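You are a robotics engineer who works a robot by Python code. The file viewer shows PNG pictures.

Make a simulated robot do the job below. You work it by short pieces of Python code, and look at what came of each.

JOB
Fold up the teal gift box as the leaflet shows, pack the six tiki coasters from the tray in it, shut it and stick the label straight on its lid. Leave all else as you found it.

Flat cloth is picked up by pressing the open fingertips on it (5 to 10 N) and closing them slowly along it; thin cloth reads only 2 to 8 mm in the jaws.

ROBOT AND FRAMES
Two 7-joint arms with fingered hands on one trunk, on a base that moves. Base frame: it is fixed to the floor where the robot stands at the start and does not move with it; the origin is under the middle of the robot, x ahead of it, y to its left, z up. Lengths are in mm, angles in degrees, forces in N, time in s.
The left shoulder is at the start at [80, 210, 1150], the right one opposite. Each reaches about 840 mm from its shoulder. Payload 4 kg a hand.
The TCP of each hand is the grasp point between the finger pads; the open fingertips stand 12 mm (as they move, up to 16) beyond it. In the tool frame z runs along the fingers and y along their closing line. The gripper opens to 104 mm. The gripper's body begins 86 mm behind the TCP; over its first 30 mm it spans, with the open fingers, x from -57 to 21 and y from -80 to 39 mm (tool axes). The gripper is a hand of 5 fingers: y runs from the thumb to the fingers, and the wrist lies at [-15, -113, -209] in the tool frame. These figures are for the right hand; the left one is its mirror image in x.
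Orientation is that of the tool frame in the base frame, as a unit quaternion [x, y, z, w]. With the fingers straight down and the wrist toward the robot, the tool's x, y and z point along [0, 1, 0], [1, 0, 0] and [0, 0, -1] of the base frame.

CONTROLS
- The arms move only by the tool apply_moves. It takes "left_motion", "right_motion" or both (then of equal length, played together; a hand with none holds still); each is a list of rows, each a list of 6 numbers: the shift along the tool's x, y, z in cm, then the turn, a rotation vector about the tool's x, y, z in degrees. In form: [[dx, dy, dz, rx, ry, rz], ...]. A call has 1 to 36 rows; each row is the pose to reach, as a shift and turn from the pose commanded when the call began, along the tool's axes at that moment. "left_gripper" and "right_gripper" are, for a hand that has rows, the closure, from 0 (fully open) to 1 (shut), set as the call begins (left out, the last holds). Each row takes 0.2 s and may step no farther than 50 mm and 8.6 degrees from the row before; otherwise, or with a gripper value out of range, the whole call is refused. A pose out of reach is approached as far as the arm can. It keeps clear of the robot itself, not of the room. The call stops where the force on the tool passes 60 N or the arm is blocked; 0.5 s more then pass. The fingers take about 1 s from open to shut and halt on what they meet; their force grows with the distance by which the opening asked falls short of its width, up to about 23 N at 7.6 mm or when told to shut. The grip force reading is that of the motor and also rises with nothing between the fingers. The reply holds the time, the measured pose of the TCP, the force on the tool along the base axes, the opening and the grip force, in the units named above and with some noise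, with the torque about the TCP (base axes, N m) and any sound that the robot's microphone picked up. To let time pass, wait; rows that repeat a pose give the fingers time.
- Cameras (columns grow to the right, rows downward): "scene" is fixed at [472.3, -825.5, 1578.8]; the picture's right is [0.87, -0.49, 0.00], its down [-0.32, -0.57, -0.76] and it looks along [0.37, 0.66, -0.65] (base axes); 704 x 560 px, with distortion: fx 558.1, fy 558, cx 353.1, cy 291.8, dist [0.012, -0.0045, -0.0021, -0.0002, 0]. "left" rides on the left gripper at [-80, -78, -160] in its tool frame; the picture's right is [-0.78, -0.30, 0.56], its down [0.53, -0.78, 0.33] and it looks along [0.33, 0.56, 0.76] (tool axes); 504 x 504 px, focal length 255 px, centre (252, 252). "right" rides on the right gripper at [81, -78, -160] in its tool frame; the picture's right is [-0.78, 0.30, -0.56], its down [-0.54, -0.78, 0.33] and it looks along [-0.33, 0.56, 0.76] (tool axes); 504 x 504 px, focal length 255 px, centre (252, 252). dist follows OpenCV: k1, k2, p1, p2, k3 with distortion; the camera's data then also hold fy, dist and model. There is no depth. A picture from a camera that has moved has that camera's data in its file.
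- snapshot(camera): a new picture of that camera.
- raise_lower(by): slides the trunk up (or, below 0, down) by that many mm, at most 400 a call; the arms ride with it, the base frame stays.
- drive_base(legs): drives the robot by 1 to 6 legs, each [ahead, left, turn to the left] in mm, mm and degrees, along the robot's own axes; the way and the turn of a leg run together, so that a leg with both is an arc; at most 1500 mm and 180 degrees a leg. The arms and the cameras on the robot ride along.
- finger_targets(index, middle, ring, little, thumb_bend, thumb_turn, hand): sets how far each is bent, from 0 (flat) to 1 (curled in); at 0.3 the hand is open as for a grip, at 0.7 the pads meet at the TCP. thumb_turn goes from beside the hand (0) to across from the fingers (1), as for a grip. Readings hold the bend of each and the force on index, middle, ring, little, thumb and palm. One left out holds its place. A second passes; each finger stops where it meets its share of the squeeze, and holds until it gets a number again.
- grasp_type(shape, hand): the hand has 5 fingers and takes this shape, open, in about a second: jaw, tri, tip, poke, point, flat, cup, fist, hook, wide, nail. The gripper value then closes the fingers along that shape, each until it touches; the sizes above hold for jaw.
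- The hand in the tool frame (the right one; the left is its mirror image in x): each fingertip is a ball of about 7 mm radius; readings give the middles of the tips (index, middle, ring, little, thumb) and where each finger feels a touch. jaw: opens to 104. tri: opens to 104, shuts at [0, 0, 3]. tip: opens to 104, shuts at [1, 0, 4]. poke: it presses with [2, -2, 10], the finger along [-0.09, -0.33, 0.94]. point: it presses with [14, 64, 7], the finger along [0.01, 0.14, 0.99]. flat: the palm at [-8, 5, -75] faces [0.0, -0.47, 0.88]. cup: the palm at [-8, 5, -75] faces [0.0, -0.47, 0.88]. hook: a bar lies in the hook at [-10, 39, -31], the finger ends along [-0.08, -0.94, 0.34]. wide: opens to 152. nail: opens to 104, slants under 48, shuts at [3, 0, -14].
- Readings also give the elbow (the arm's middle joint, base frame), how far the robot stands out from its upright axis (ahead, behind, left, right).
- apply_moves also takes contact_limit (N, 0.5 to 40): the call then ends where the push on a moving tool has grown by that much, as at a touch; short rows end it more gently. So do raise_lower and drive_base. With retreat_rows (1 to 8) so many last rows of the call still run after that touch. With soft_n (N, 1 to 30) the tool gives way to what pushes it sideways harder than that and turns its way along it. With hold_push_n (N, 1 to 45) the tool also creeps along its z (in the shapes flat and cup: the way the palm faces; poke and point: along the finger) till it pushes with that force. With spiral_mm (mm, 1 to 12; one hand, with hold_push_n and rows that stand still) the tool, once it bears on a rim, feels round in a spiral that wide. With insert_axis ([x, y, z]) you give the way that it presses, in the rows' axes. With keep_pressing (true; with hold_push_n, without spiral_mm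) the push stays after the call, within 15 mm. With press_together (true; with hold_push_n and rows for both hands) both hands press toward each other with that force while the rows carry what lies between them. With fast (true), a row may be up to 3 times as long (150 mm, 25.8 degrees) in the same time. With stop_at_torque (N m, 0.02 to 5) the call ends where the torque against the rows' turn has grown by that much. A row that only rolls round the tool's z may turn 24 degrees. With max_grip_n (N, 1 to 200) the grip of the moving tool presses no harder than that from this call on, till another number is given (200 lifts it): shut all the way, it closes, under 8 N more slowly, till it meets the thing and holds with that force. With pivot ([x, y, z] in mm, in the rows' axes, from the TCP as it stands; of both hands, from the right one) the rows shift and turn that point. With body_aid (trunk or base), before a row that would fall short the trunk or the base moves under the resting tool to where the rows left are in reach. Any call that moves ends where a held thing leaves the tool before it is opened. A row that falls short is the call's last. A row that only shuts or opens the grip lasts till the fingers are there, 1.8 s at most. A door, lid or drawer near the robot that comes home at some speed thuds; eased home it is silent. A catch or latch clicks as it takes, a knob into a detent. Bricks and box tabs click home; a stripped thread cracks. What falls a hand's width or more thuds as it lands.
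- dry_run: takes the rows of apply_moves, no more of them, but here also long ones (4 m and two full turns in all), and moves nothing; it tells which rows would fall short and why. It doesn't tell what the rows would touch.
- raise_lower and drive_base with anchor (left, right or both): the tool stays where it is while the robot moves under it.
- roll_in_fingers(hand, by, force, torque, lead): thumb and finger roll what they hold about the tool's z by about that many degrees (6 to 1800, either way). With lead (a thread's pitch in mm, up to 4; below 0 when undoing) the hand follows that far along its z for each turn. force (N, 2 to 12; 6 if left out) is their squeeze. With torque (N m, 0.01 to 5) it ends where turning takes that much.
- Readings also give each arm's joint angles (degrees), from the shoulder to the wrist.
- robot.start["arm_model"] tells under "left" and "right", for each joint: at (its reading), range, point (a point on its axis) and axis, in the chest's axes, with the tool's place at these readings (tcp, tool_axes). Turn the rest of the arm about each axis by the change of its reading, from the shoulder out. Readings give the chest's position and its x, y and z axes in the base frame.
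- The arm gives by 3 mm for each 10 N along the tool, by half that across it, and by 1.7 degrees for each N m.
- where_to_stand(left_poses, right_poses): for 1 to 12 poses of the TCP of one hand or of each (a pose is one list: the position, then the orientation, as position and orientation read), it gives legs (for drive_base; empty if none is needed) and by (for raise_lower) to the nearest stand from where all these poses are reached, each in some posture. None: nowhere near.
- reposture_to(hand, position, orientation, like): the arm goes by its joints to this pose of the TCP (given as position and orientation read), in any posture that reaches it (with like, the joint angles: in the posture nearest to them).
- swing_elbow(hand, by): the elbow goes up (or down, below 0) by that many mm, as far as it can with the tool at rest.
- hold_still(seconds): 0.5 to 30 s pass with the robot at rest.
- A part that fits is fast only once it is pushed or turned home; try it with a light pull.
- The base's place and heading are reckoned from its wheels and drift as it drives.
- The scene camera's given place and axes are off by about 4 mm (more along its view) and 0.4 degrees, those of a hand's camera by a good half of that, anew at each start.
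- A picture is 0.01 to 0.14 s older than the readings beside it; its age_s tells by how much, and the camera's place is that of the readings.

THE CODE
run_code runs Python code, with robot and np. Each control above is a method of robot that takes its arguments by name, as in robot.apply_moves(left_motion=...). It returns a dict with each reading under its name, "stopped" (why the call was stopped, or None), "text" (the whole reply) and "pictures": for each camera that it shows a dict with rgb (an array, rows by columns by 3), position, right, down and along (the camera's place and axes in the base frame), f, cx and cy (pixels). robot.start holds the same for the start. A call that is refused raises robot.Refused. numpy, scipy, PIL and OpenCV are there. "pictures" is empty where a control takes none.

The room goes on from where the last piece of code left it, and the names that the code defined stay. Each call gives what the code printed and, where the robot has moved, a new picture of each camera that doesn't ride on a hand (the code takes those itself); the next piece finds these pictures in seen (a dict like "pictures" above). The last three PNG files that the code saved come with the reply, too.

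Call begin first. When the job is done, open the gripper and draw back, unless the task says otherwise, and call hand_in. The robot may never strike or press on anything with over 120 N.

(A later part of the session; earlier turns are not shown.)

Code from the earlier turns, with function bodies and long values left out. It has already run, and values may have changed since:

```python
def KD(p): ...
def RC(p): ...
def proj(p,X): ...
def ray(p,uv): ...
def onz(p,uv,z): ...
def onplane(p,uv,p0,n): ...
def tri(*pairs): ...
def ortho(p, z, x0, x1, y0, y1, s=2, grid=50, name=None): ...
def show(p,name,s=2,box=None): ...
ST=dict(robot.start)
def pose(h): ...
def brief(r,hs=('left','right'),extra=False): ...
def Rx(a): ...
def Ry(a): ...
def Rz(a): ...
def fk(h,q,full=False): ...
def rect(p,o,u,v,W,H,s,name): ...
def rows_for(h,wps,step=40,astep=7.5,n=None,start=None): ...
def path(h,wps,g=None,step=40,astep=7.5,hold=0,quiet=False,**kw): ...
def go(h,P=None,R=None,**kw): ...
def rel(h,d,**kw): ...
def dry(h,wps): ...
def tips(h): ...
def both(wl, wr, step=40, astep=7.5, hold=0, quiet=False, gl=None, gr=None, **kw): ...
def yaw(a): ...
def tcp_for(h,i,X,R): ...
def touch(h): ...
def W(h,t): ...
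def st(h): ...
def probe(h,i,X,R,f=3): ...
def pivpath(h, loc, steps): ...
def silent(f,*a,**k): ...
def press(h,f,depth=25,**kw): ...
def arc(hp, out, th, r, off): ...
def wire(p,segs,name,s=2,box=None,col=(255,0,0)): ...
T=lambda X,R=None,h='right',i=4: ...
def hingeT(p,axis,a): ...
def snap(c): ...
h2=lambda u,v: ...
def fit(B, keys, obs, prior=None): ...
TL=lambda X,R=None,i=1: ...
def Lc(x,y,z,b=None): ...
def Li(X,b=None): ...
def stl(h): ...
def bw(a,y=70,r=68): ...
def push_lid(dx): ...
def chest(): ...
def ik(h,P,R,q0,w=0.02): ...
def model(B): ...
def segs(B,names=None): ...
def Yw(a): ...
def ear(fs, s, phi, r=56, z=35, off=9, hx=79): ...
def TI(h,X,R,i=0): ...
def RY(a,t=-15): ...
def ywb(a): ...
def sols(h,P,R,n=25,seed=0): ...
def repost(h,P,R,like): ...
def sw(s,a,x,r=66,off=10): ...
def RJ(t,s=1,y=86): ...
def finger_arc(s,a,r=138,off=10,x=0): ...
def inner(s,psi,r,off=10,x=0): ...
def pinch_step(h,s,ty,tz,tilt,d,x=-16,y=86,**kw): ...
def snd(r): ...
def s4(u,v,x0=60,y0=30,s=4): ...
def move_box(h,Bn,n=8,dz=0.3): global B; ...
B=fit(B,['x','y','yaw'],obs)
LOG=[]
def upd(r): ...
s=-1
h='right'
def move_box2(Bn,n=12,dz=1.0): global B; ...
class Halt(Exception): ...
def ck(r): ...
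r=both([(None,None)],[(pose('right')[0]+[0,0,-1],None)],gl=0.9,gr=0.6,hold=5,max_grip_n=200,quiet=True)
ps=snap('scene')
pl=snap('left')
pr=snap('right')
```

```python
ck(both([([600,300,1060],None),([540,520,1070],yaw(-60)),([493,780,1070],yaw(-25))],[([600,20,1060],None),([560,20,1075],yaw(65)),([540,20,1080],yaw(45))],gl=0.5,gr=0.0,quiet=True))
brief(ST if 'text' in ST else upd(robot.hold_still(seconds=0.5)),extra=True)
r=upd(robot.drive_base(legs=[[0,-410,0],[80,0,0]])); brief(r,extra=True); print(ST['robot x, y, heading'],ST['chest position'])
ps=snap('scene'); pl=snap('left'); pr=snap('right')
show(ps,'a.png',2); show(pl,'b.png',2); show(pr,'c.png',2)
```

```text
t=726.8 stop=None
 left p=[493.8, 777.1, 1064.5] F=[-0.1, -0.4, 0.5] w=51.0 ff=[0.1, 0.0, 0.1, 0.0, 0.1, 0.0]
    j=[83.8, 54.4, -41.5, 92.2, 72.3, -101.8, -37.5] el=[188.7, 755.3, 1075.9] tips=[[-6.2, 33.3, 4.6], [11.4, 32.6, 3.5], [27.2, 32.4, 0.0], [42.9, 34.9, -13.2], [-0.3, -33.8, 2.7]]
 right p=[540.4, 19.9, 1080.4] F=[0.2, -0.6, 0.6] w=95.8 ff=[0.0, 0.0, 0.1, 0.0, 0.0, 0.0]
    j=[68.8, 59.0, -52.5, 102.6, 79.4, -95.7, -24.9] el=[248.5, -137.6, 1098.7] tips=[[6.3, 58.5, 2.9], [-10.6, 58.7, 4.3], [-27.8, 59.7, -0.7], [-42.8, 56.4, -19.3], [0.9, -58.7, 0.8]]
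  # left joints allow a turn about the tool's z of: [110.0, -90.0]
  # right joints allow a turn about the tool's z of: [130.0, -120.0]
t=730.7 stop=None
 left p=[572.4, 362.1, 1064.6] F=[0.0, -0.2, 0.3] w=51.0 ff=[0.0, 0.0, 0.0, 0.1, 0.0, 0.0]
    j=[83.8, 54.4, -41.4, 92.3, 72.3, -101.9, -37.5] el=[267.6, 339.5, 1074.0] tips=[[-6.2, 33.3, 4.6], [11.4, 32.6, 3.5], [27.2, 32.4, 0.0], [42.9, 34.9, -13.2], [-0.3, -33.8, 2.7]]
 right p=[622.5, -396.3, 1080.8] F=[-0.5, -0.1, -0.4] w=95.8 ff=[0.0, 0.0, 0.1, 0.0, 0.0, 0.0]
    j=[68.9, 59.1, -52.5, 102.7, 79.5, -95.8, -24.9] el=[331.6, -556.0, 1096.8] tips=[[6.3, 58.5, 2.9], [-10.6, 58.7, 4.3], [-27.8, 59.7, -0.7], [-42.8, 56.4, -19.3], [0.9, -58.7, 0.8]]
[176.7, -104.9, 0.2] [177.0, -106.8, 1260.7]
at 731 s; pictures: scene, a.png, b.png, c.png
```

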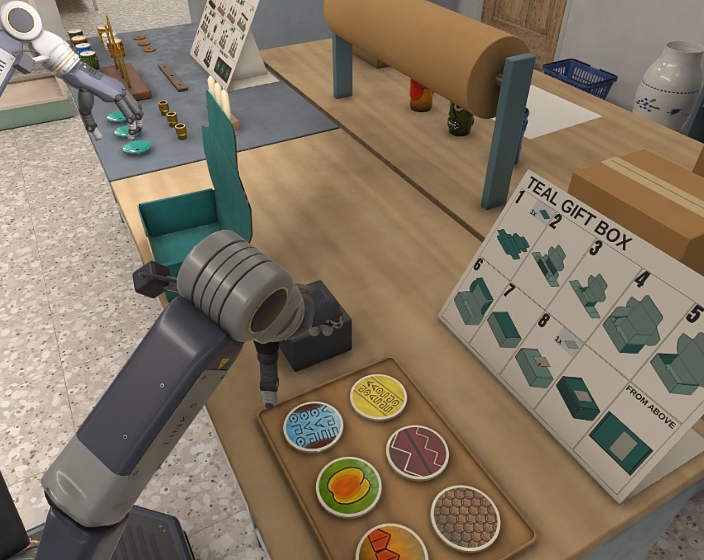

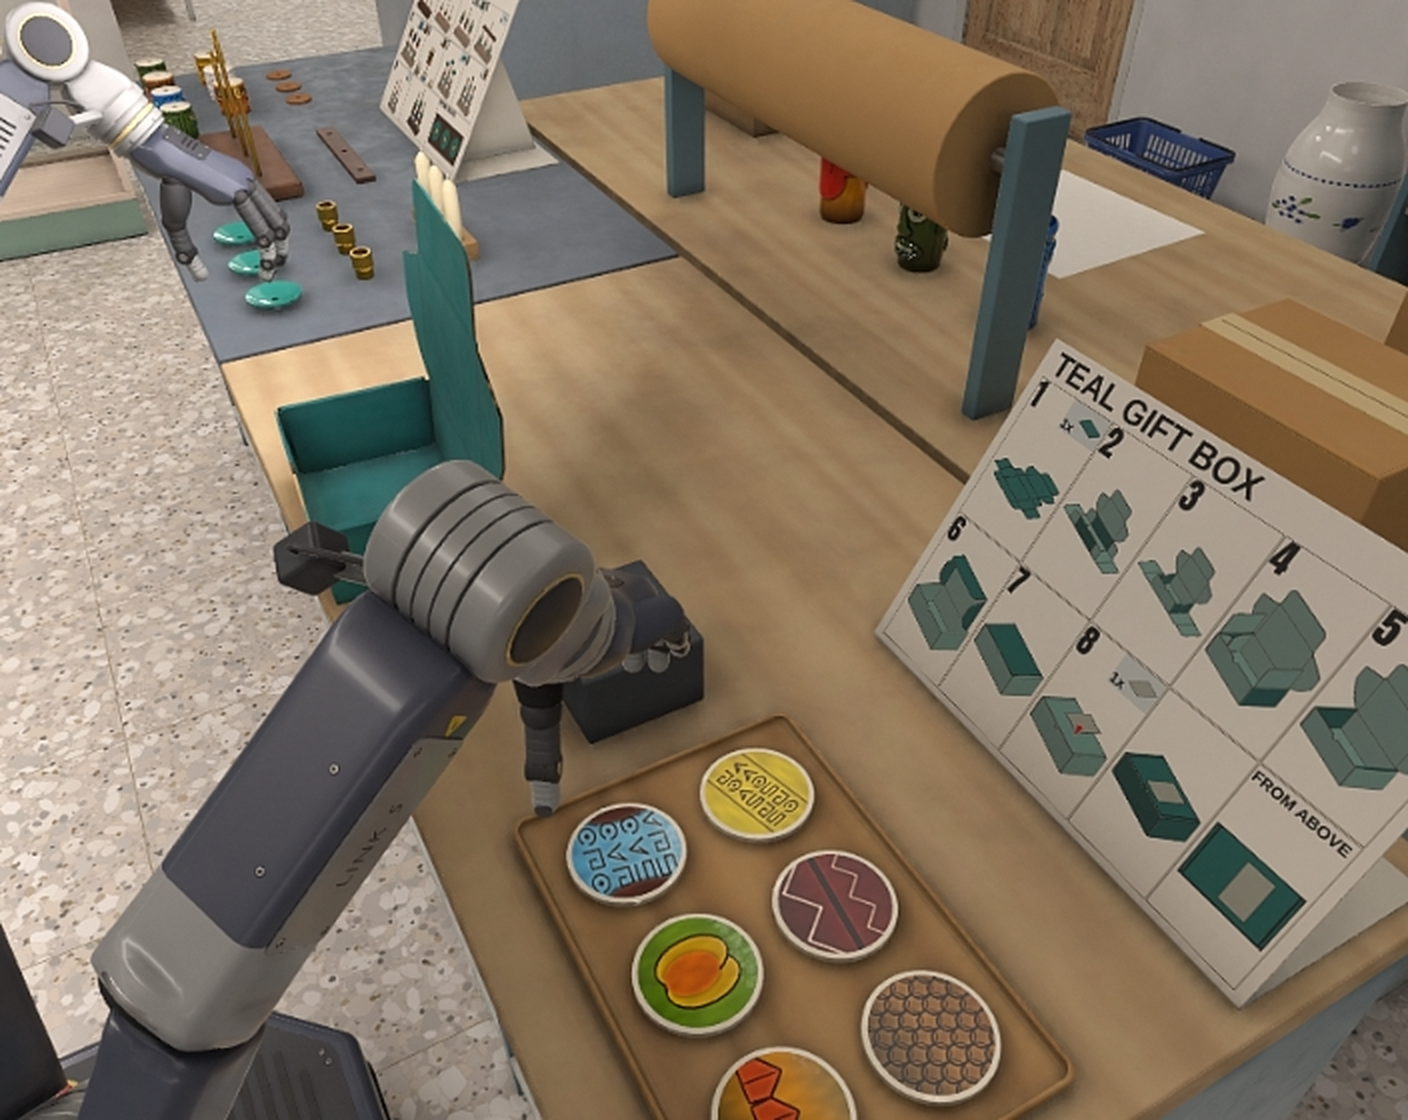

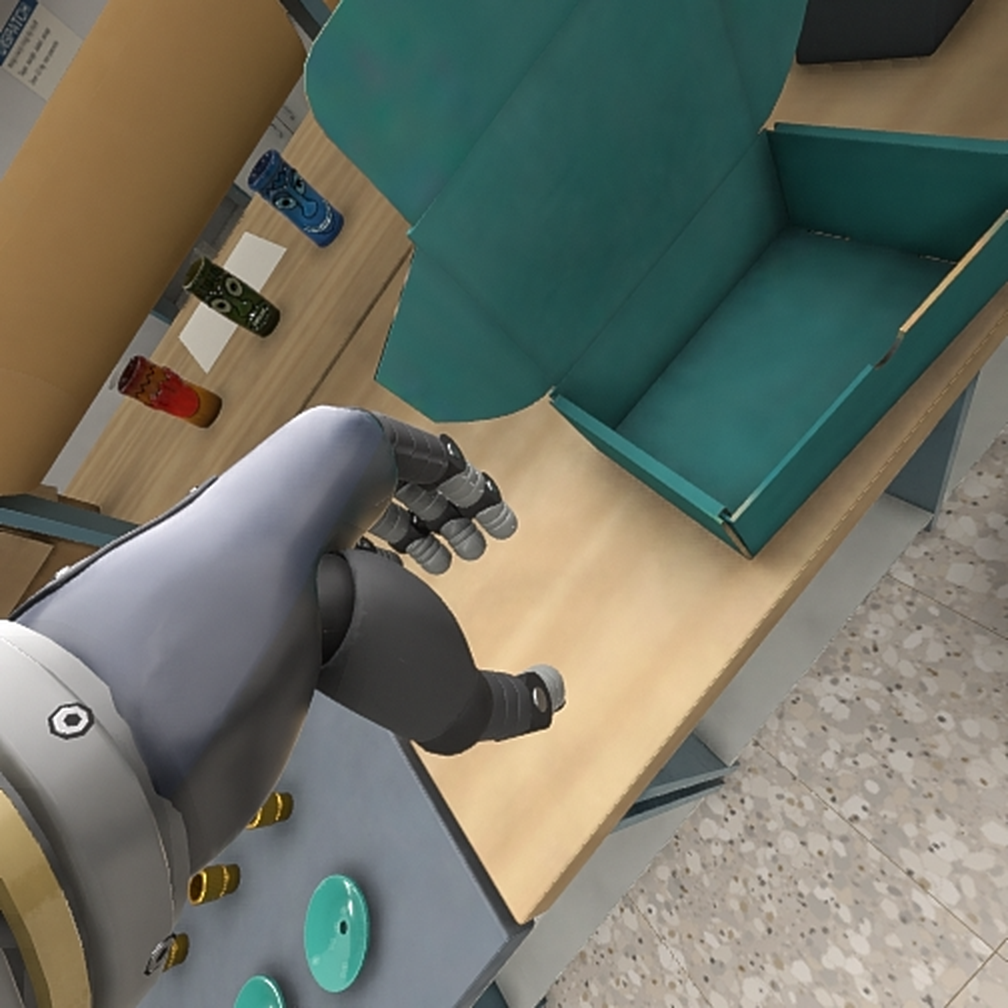

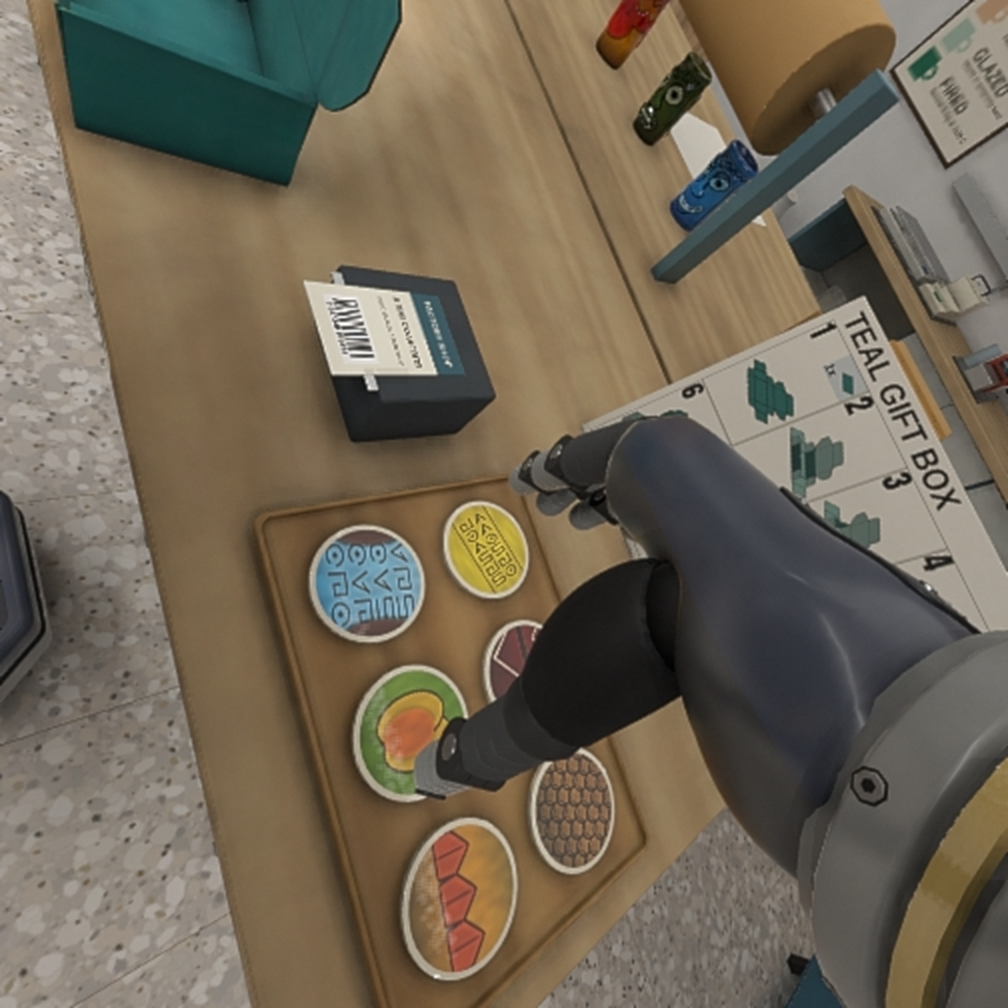

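```python
obs=[(pl,'base',1,h2(752,553)),(pl,'front',2,h2(738,518)),(pl,'back',2,h2(553,394)),(pl,'back',3,h2(765,127)),(pr,'base',0,h2(78,123)),(pr,'base',3,h2(286,181)),(pr,'back',3,h2(317,101))]
B=fit(B,['x','y','yaw','front','back'],obs)
wire(pl,segs(B),'a.png',2)
ortho(pr,872,570,880,-690,-260,2.4,name='b.png'); ortho(ps,872,570,880,-690,-260,2.4,name='c.png')
```

```text
{'x': 638.8, 'y': 152.4, 'yaw': -4.2, 'front': 86.0, 'back': 88.3} res [ 0.1  2.1 -0.9  1.4 -1.3  1.6  0.4 -0.2 -1.4  2.9  2.   3.  -0.6  2.1]
at 731 s; pictures: a.png, b.png, c.png
```

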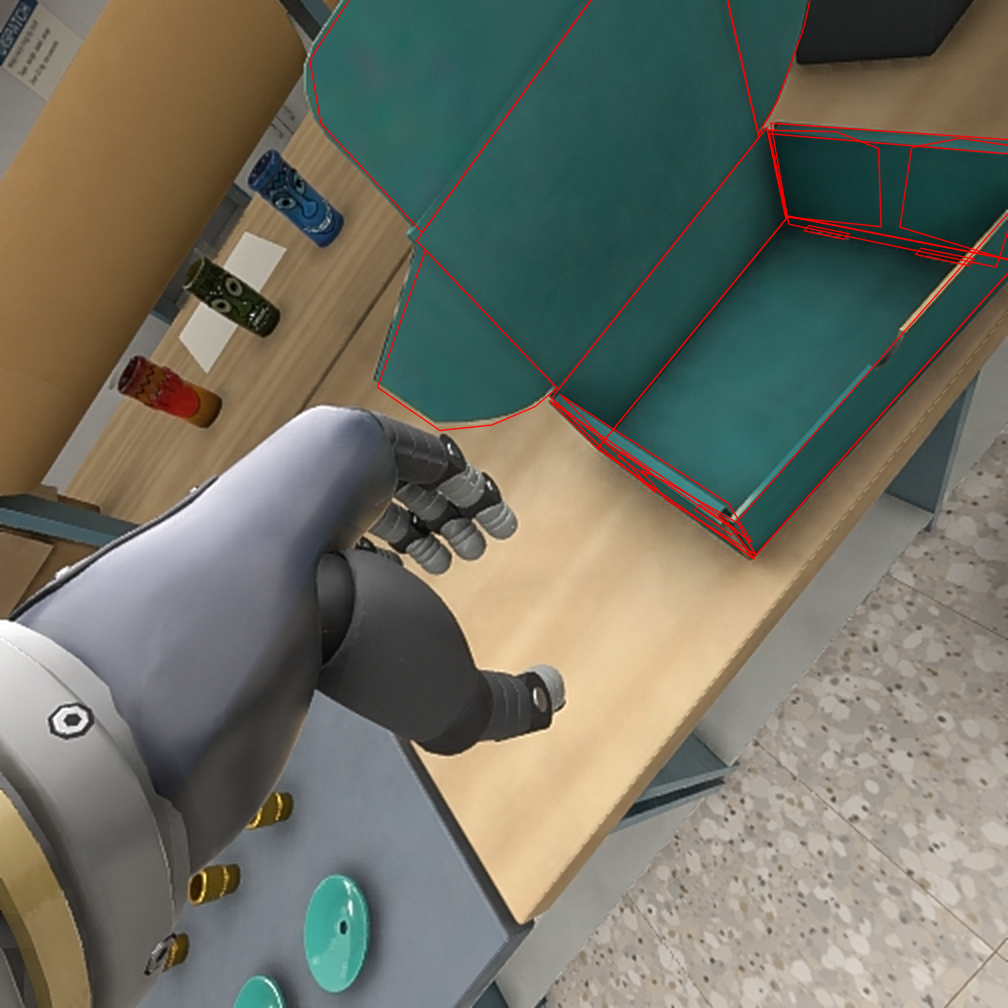

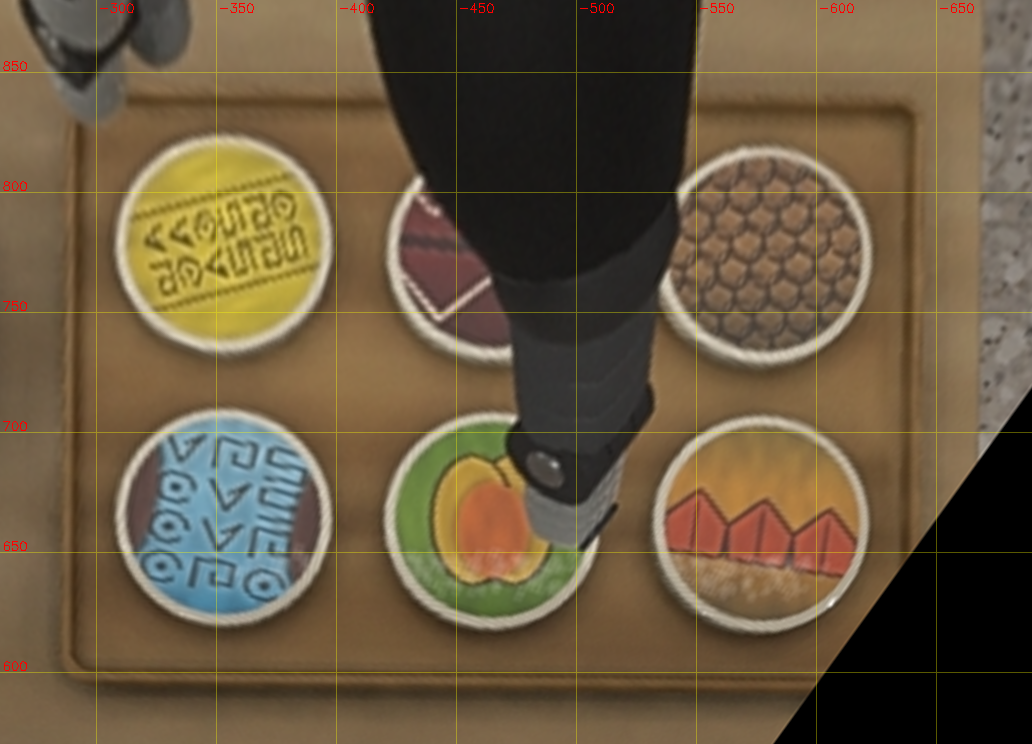

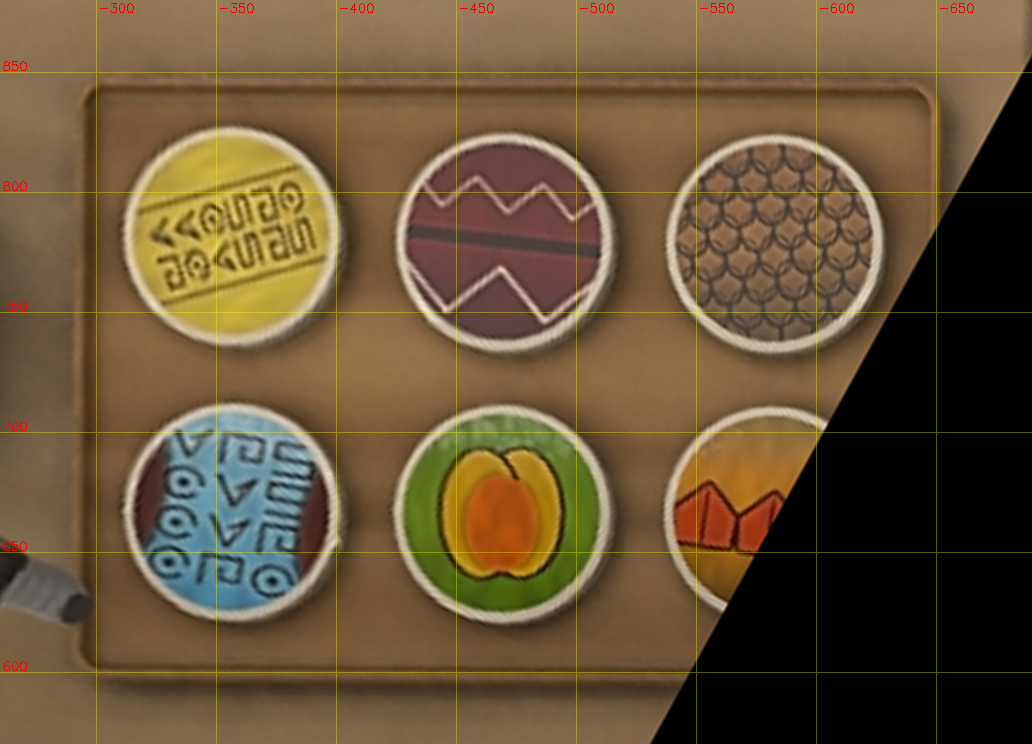

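```python
h='right'
pr0=pr
r=upd(robot.grasp_type(shape='tri',hand=h))
ck(go(h,[664,-353,935],yaw(48),g=0.0,hold=4,quiet=True)); brief(upd(robot.hold_still(seconds=0.5)),(h,),True)
pr=snap('right'); show(pr,'a.png',2); show(pr,'c.png',6,(150,200,320,370))
ortho(pr,872,570,880,-560,-260,3,name='b.png')
```

```text
t=736.1 stop=None
 right p=[664.7, -350.3, 935.5] F=[-0.1, 0.5, -0.4] w=96.0 ff=[0.1, 0.0, 0.1, 0.0, 0.0, 0.0]
    j=[64.7, 42.7, -65.5, 92.9, 63.5, -79.2, -37.5] el=[323.2, -503.8, 1035.7] tips=[[9.4, 59.0, 3.9], [-9.0, 58.9, 4.1], [-25.2, -7.0, -55.1], [-35.3, -9.4, -61.4], [0.4, -59.4, 1.0]]
  # left_mean force: [-0.42, 0.08, 0.16]
  # right_mean force: [-0.18, 0.18, -0.19]
at 736 s; pictures: scene, a.png, c.png, b.png
```

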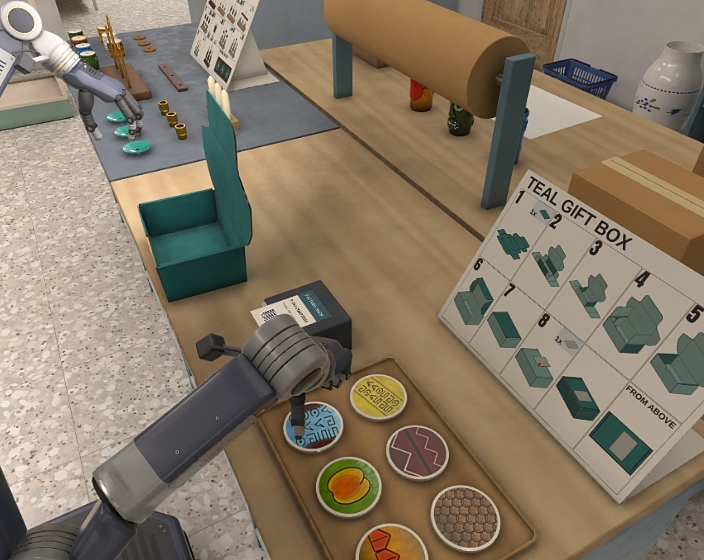

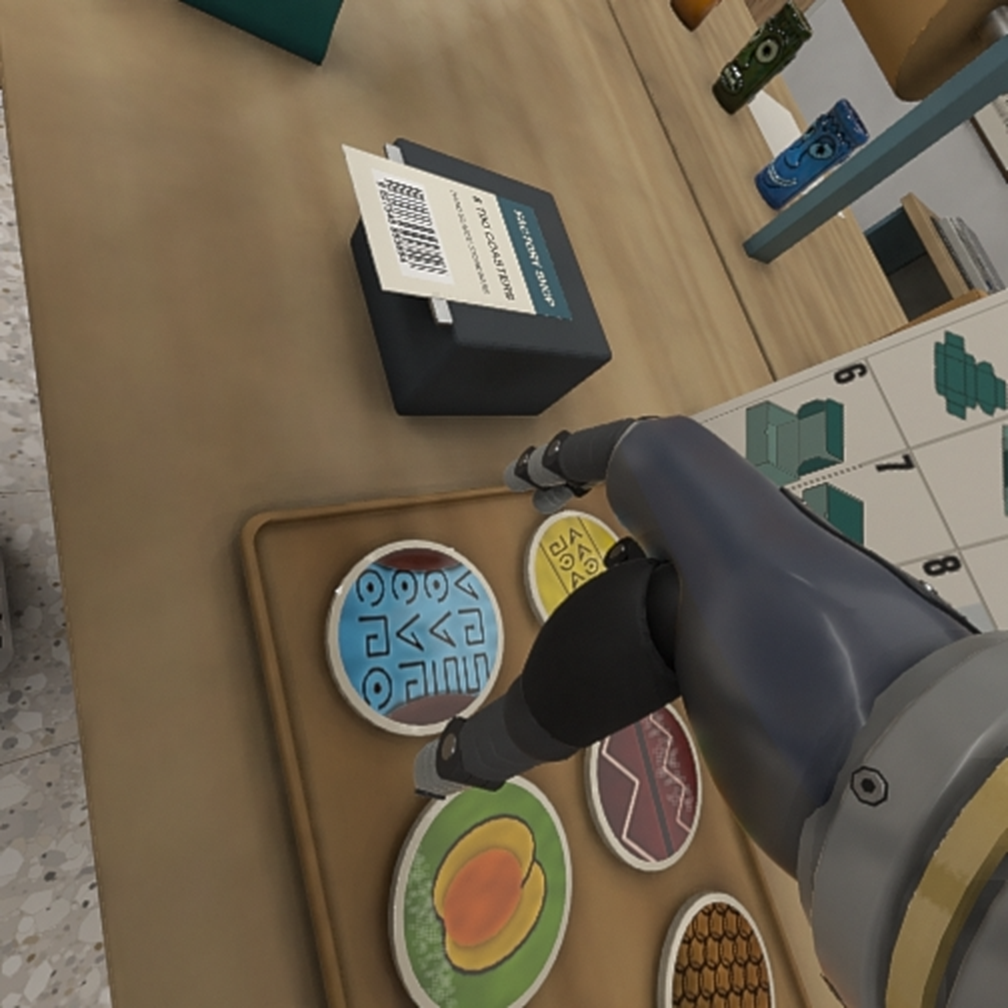

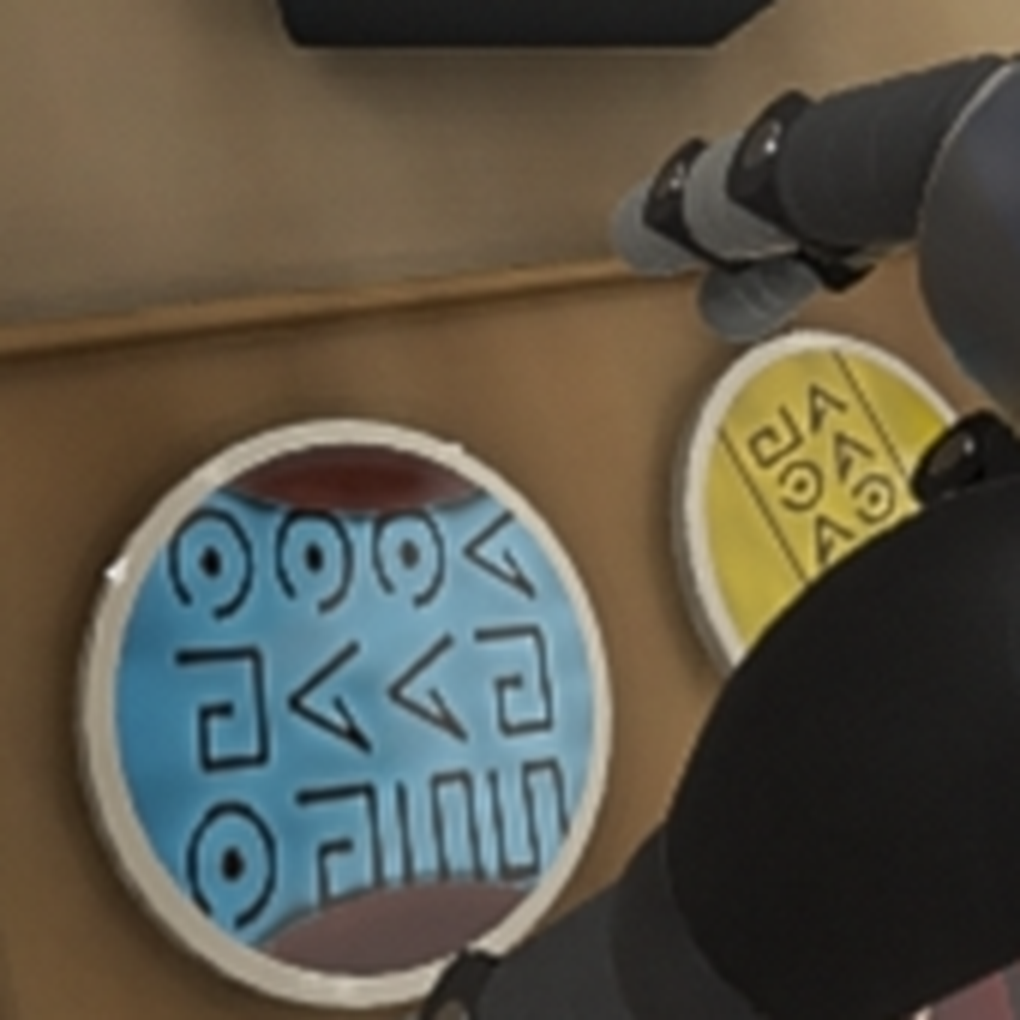

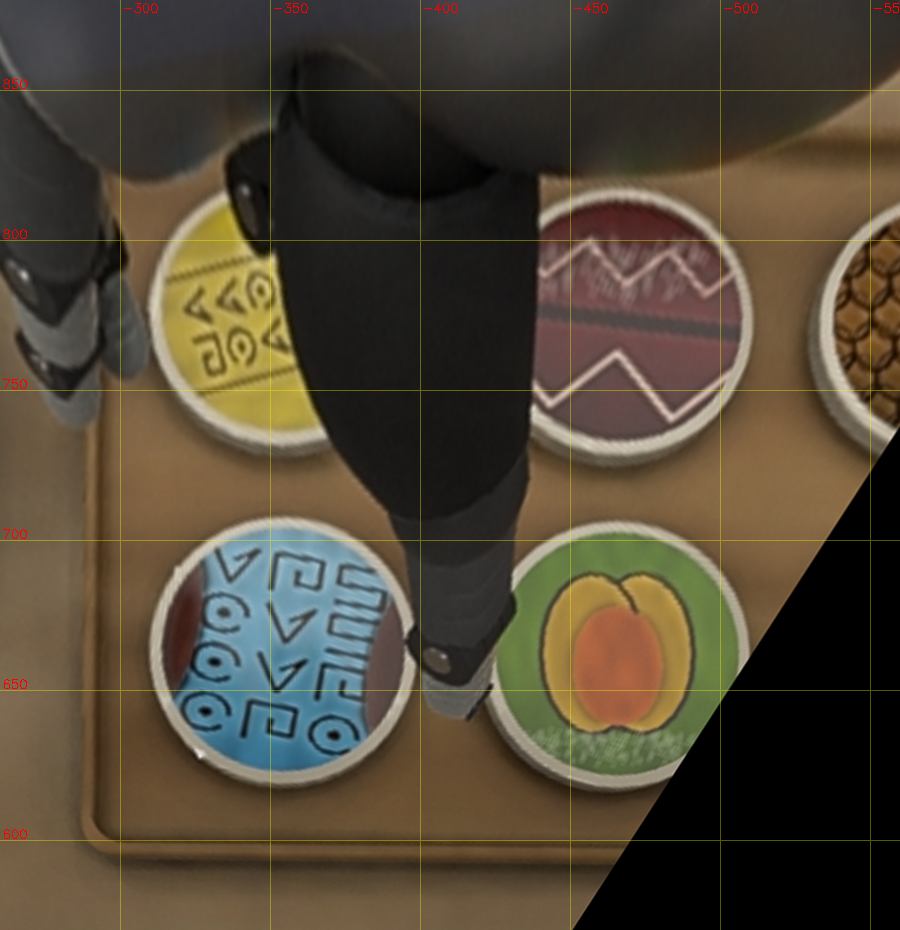

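```python
R=yaw(48)@Rx(-1.2)
ck(go(h,[664,-354,890],R,quiet=True,hold=1)); st(h)
r=go(h,[664,-354,868],R,step=2,contact_limit=3,quiet=True); st(h); print(tips(h))
pr=snap('right'); show(pr,'a.png',2)
```

```text
right P [662.8, -354.9, 890.0] F [-0.4, -0.1, 0.1] ff [0.0, 0.1, 0.0, 0.1, 0.1, 0.1] touch []
t=742.2 stop=stopped in row 10 (right hand): the force on the tool changed by as much as was asked; the commanded pose now lies on the row's line, as far along as the tool got
 right p=[664.7, -355.1, 875.6] F=[0.0, 1.3, 0.9] w=95.3 ff=[0.0, 0.3, 0.0, 0.0, 0.4, 0.0]
  # right_touch: [-, [-13.3, 62.8, 11.4], -, -, [0.0, -60.4, 9.4]]
  # right joints allow a turn about the tool's z of: [140.0, -140.0]
  # stopped in row 10 (right hand): the force on the tool changed by as much as was asked; the commanded pose now lies on the row's line, as far along as the tool got
right P [664.7, -355.1, 875.6] F [0.0, 1.3, 0.9] ff [0.0, 0.3, 0.0, 0.0, 0.4, 0.0] touch [(1, [-13.3, 62.8, 11.4], [717.0, -317.4, 865.8]), (4, [0.0, -60.4, 9.4], [624.2, -399.6, 864.7])]
[[ 697.5 -305.1  873.2]
 [ 711.1 -317.5  873. ]
 [ 677.7 -378.3  930.5]
 [ 683.5 -387.   936.7]
 [ 624.5 -398.7  873.1]]
at 742 s; pictures: scene, a.png
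```

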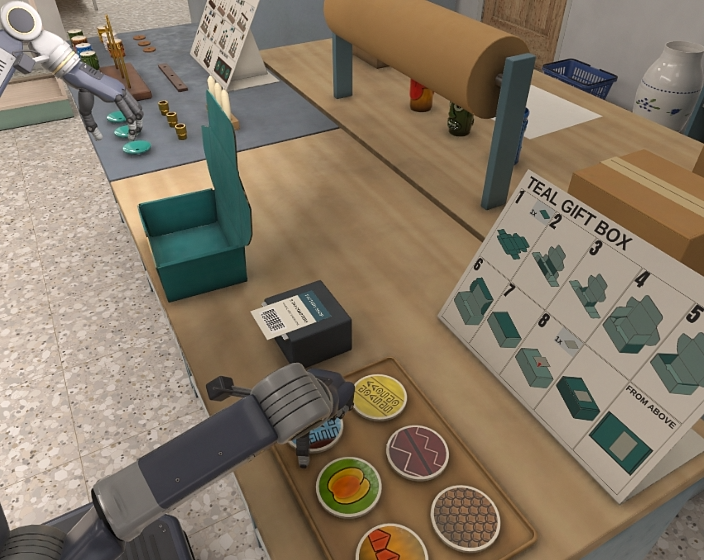

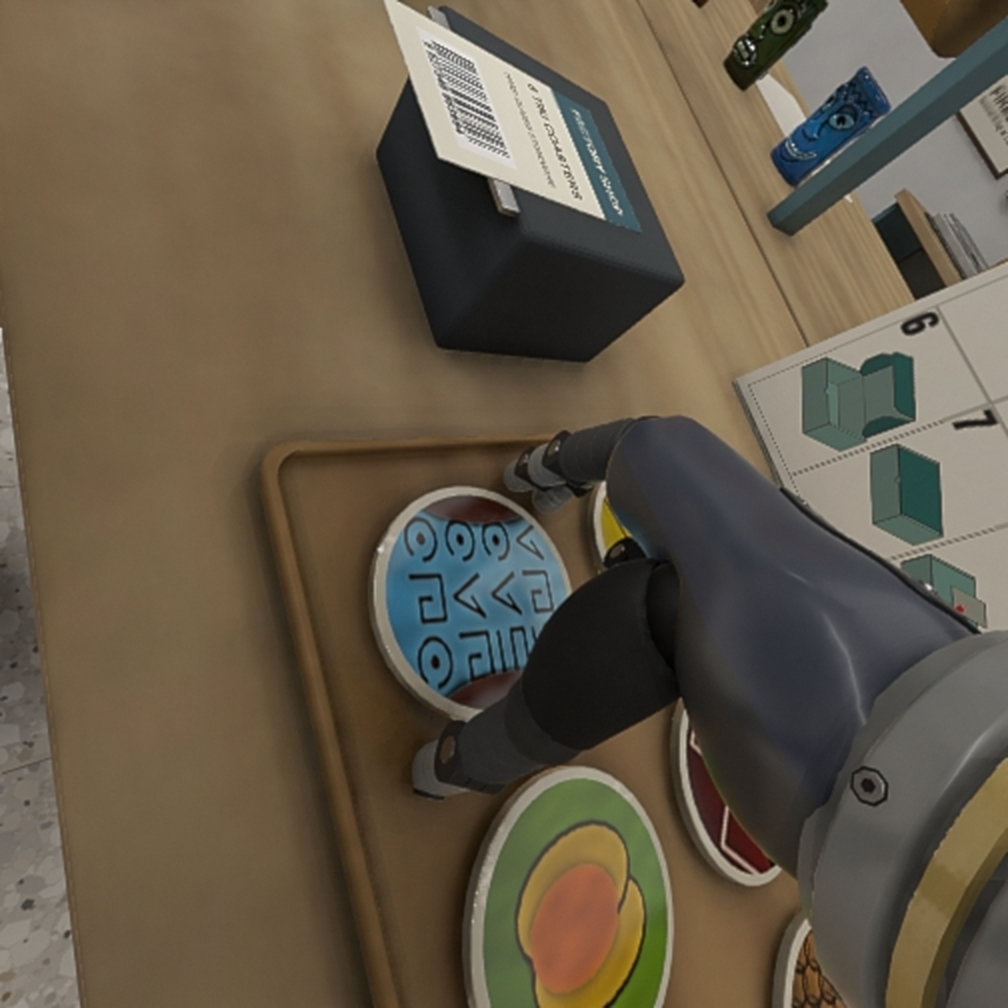

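```python
r=rel(h,[0,0,0.01],g=0.35,hold=6,max_grip_n=10,quiet=True); st(h); print(r['right_gripper_width'],r['right_mean force'])
r=rel(h,[0,0,15],step=4,hold=3,quiet=True); st(h); print(r['right_gripper_width'],r['right_mean force'])
pr=snap('right'); show(pr,'a.png',2)
ps=snap('scene'); show(ps,'b.png',6,(240,370,400,500))
```

```text
right P [664.7, -357.0, 877.1] F [-0.4, -1.0, 2.4] ff [5.9, 4.4, 0.0, 0.0, 10.0, 0.0] touch [(0, [8.4, 42.0, 4.4], [686.8, -320.2, 873.7]), (1, [-8.5, 44.0, 7.9], [700.7, -330.1, 870.3]), (4, [1.5, -49.2, 2.8], [630.5, -392.3, 873.1])]
84.2 [-0.3, -0.55, 2.82]
right P [664.7, -356.9, 889.9] F [0.2, -0.3, -1.2] ff [6.9, 1.5, 0.1, 0.0, 8.3, 0.1] touch [(0, [7.7, 42.7, 4.3], [687.8, -320.1, 886.7]), (1, [-6.9, 42.0, 3.8], [698.1, -330.4, 887.2]), (4, [0.2, -46.1, 0.1], [633.5, -390.8, 888.6])]
84.8 [0.23, 0.29, -0.97]
at 748 s; pictures: scene, a.png, b.png
```

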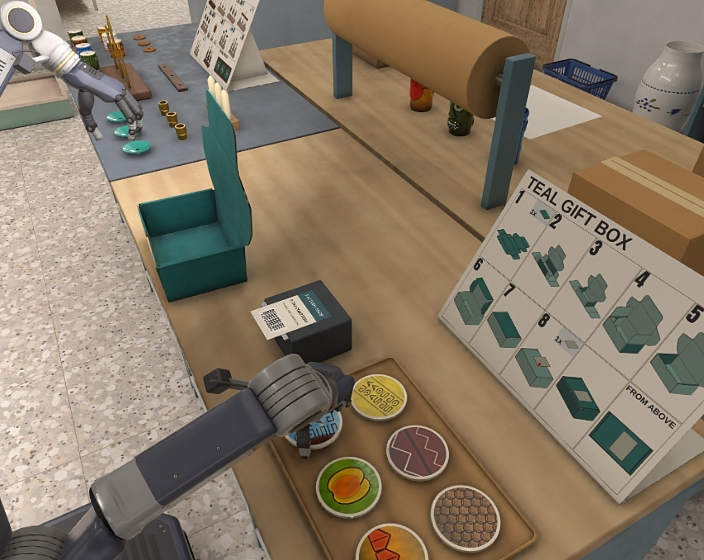

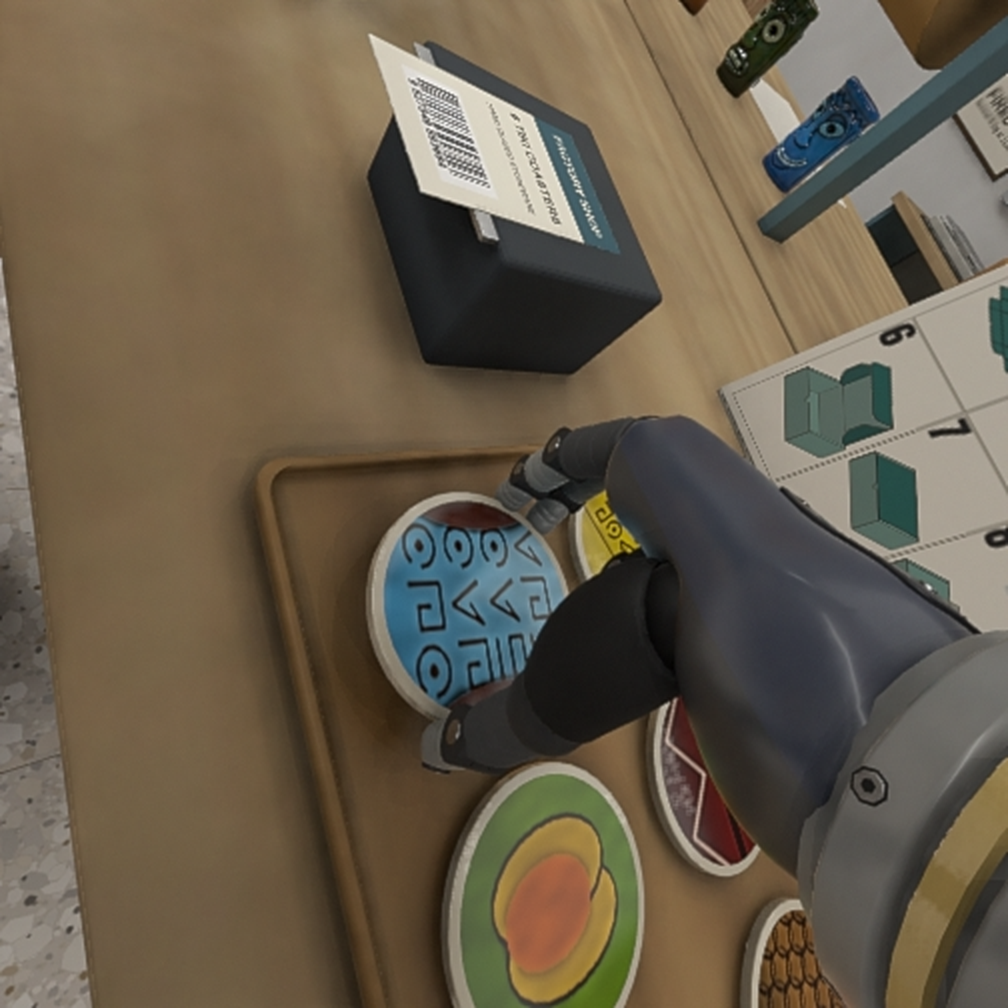

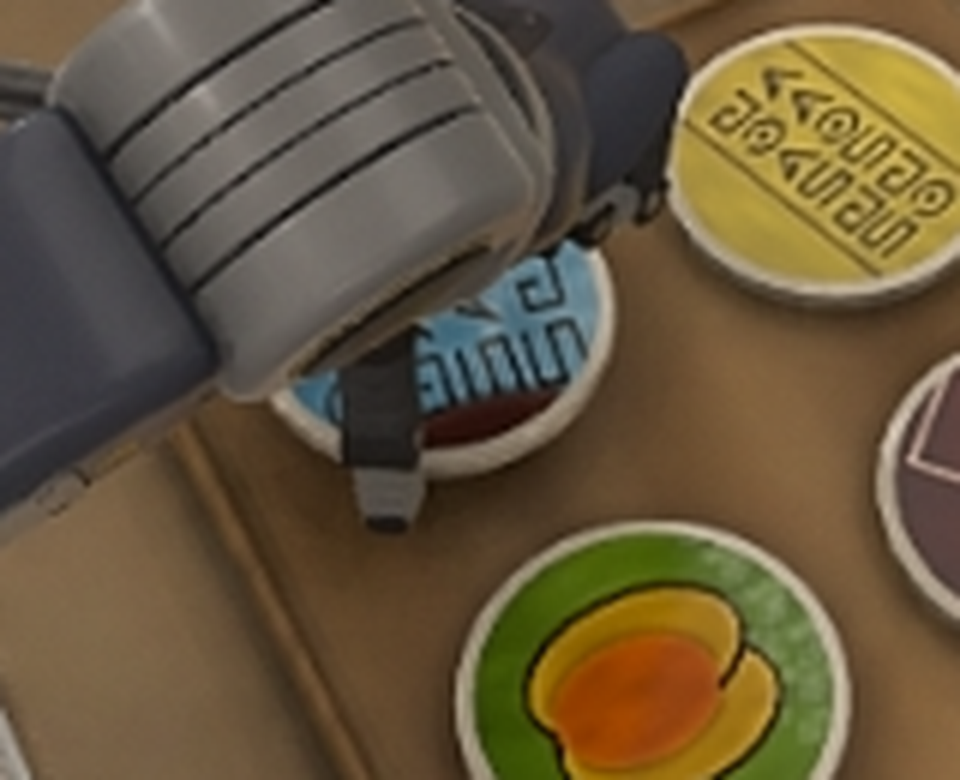

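```python
RP=Yw(90)@Rx(-1.2)
P0,R0=pose(h)
ck(path(h,[(P0+[0,0,50],None),([P0[0]-5,P0[1],990],None),([615,-150,992],yaw(70)@Rx(-1.2)),(Lc(-5,-100,127),RP),(Lc(4,0,125),RP)],step=22,astep=4,hold=2,quiet=True)); stl(h); print(ST['right_joint angles'],ST['right_gripper_width'])
pr=snap('right'); pl=snap('left'); wire(pr,segs(B,['base','front','back','sideL','sideR']),'a.png',2); show(pl,'b.png',2)
```

```text
right Ploc [  2.2   2.1 122.5] F [0.5, 0.1, -1.4] ff [6.8, 1.4, 0.0, 0.1, 8.2, 0.0] touch [(0, [-6.1, 43.5, 119.1]), (1, [9.2, 43.5, 119.2]), (4, [1.7, -45.0, 120.1])]
[-19.7, 69.0, -60.4, 50.4, 70.9, -62.2, -26.8] 85.2
at 755 s; pictures: scene, a.png, b.png
```

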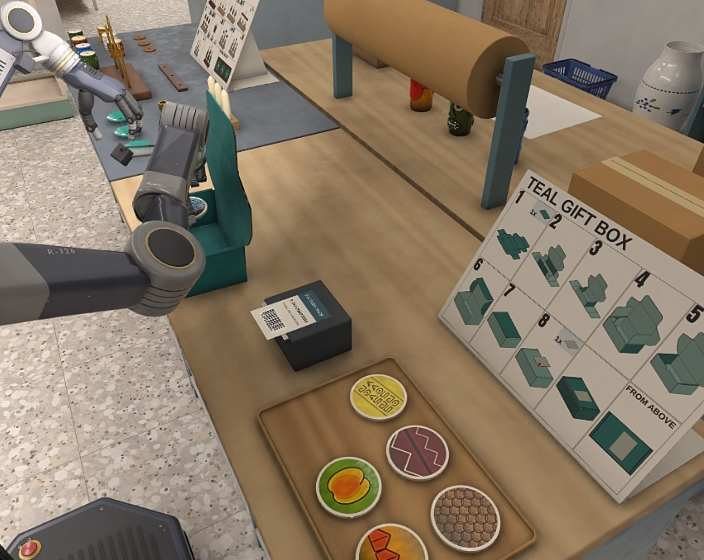

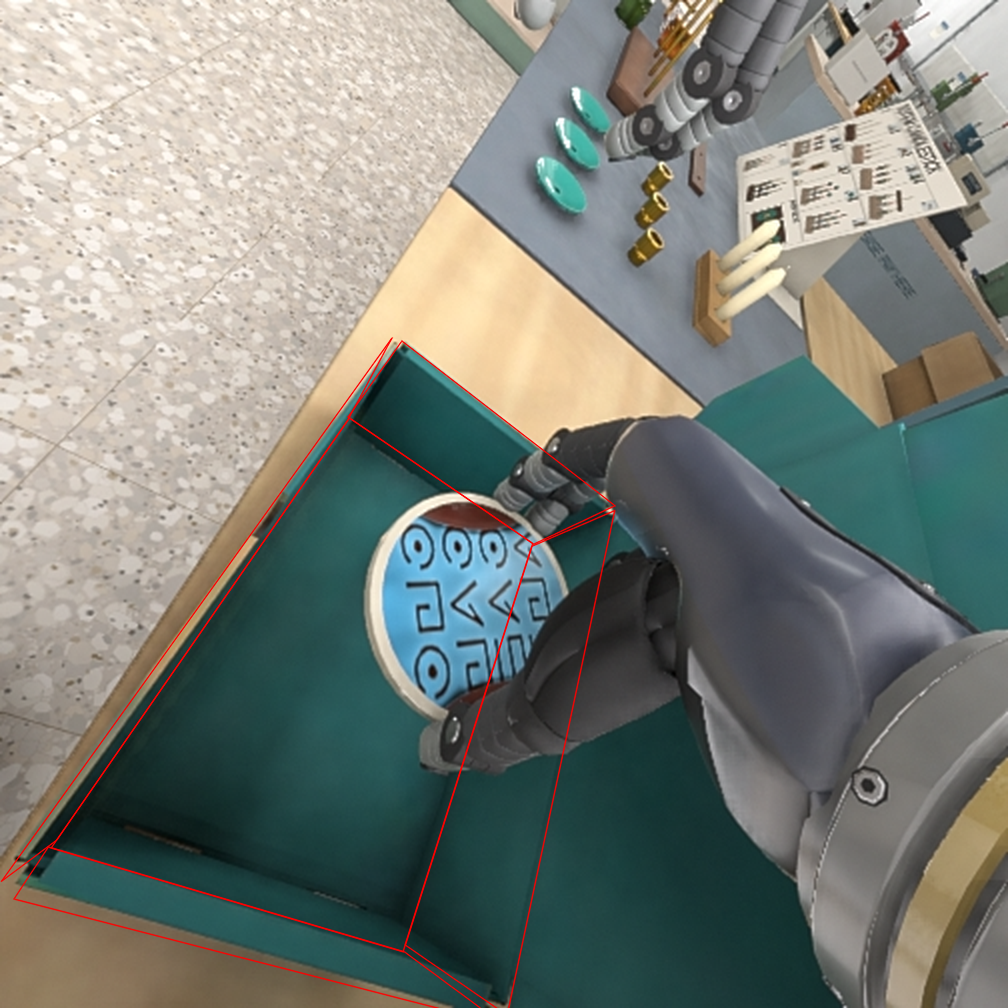

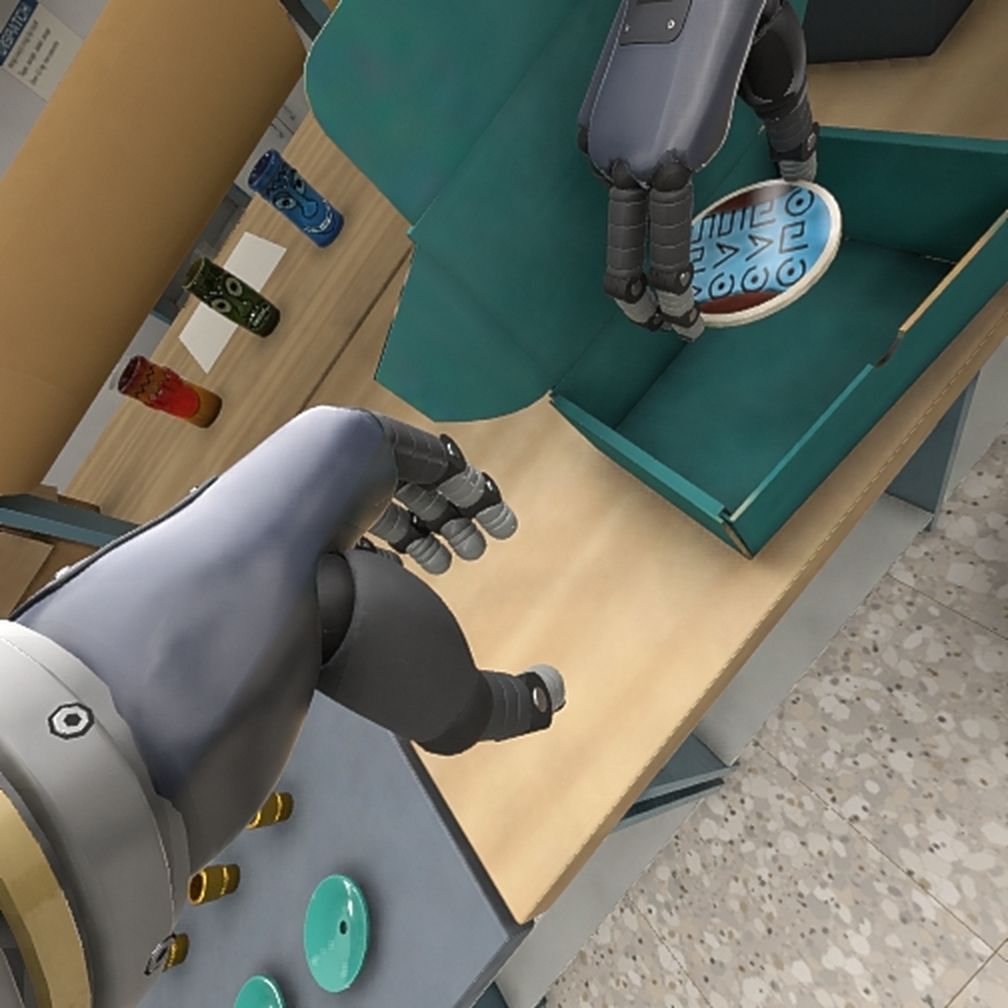

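```python
def place(k,x=4,y=0,T=6.8):
    h='right'
    z0=11.5+k*T
    ck(go(h,Lc(x,y,z0+12),RP,step=15,hold=1,quiet=True)); 
    r=silent(go,h,Lc(x,y,z0-6),RP,step=1.5,contact_limit=2.5,quiet=True); print(ST['stopped'][:40] if ST.get('stopped') else None); stl(h)
    r=rel(h,[0,0,0.01],hold=3,quiet=True); print('mean',r['right_mean force'])
    return r
def release():
    h='right'
    r=rel(h,[0,0,0.01],g=0.0,hold=4,quiet=True); stl(h)
    P=pose(h)[0]; ck(path(h,[(P+[0,0,15],None),([P[0],P[1],990],None)],step=20,quiet=True))
r=place(0)
pl=snap('left'); show(pl,'b.png',4,(252,50,504,302))
if r['right_mean force'][2]>-0.5:
    release()
pr=snap('right'); show(pr,'a.png',2)
```

```text
stopped in row 11 (right hand): the forc
right Ploc [ 4.  -0.  12.1] F [-0.3, 0.3, -0.2] ff [6.9, 2.3, 0.0, 0.1, 8.4, 0.0] touch [(0, [-3.9, 43.5, 9.0]), (1, [13.5, 43.5, 5.4]), (4, [3.6, -47.0, 9.2])]
mean [0.24, 0.16, -0.04]
right Ploc [ 2.6 -0.  12.8] F [-0.3, 0.7, 0.0] ff [0.1, 0.1, 0.0, 0.0, 0.0, 0.0] touch []
at 765 s; pictures: scene, b.png, a.png
```

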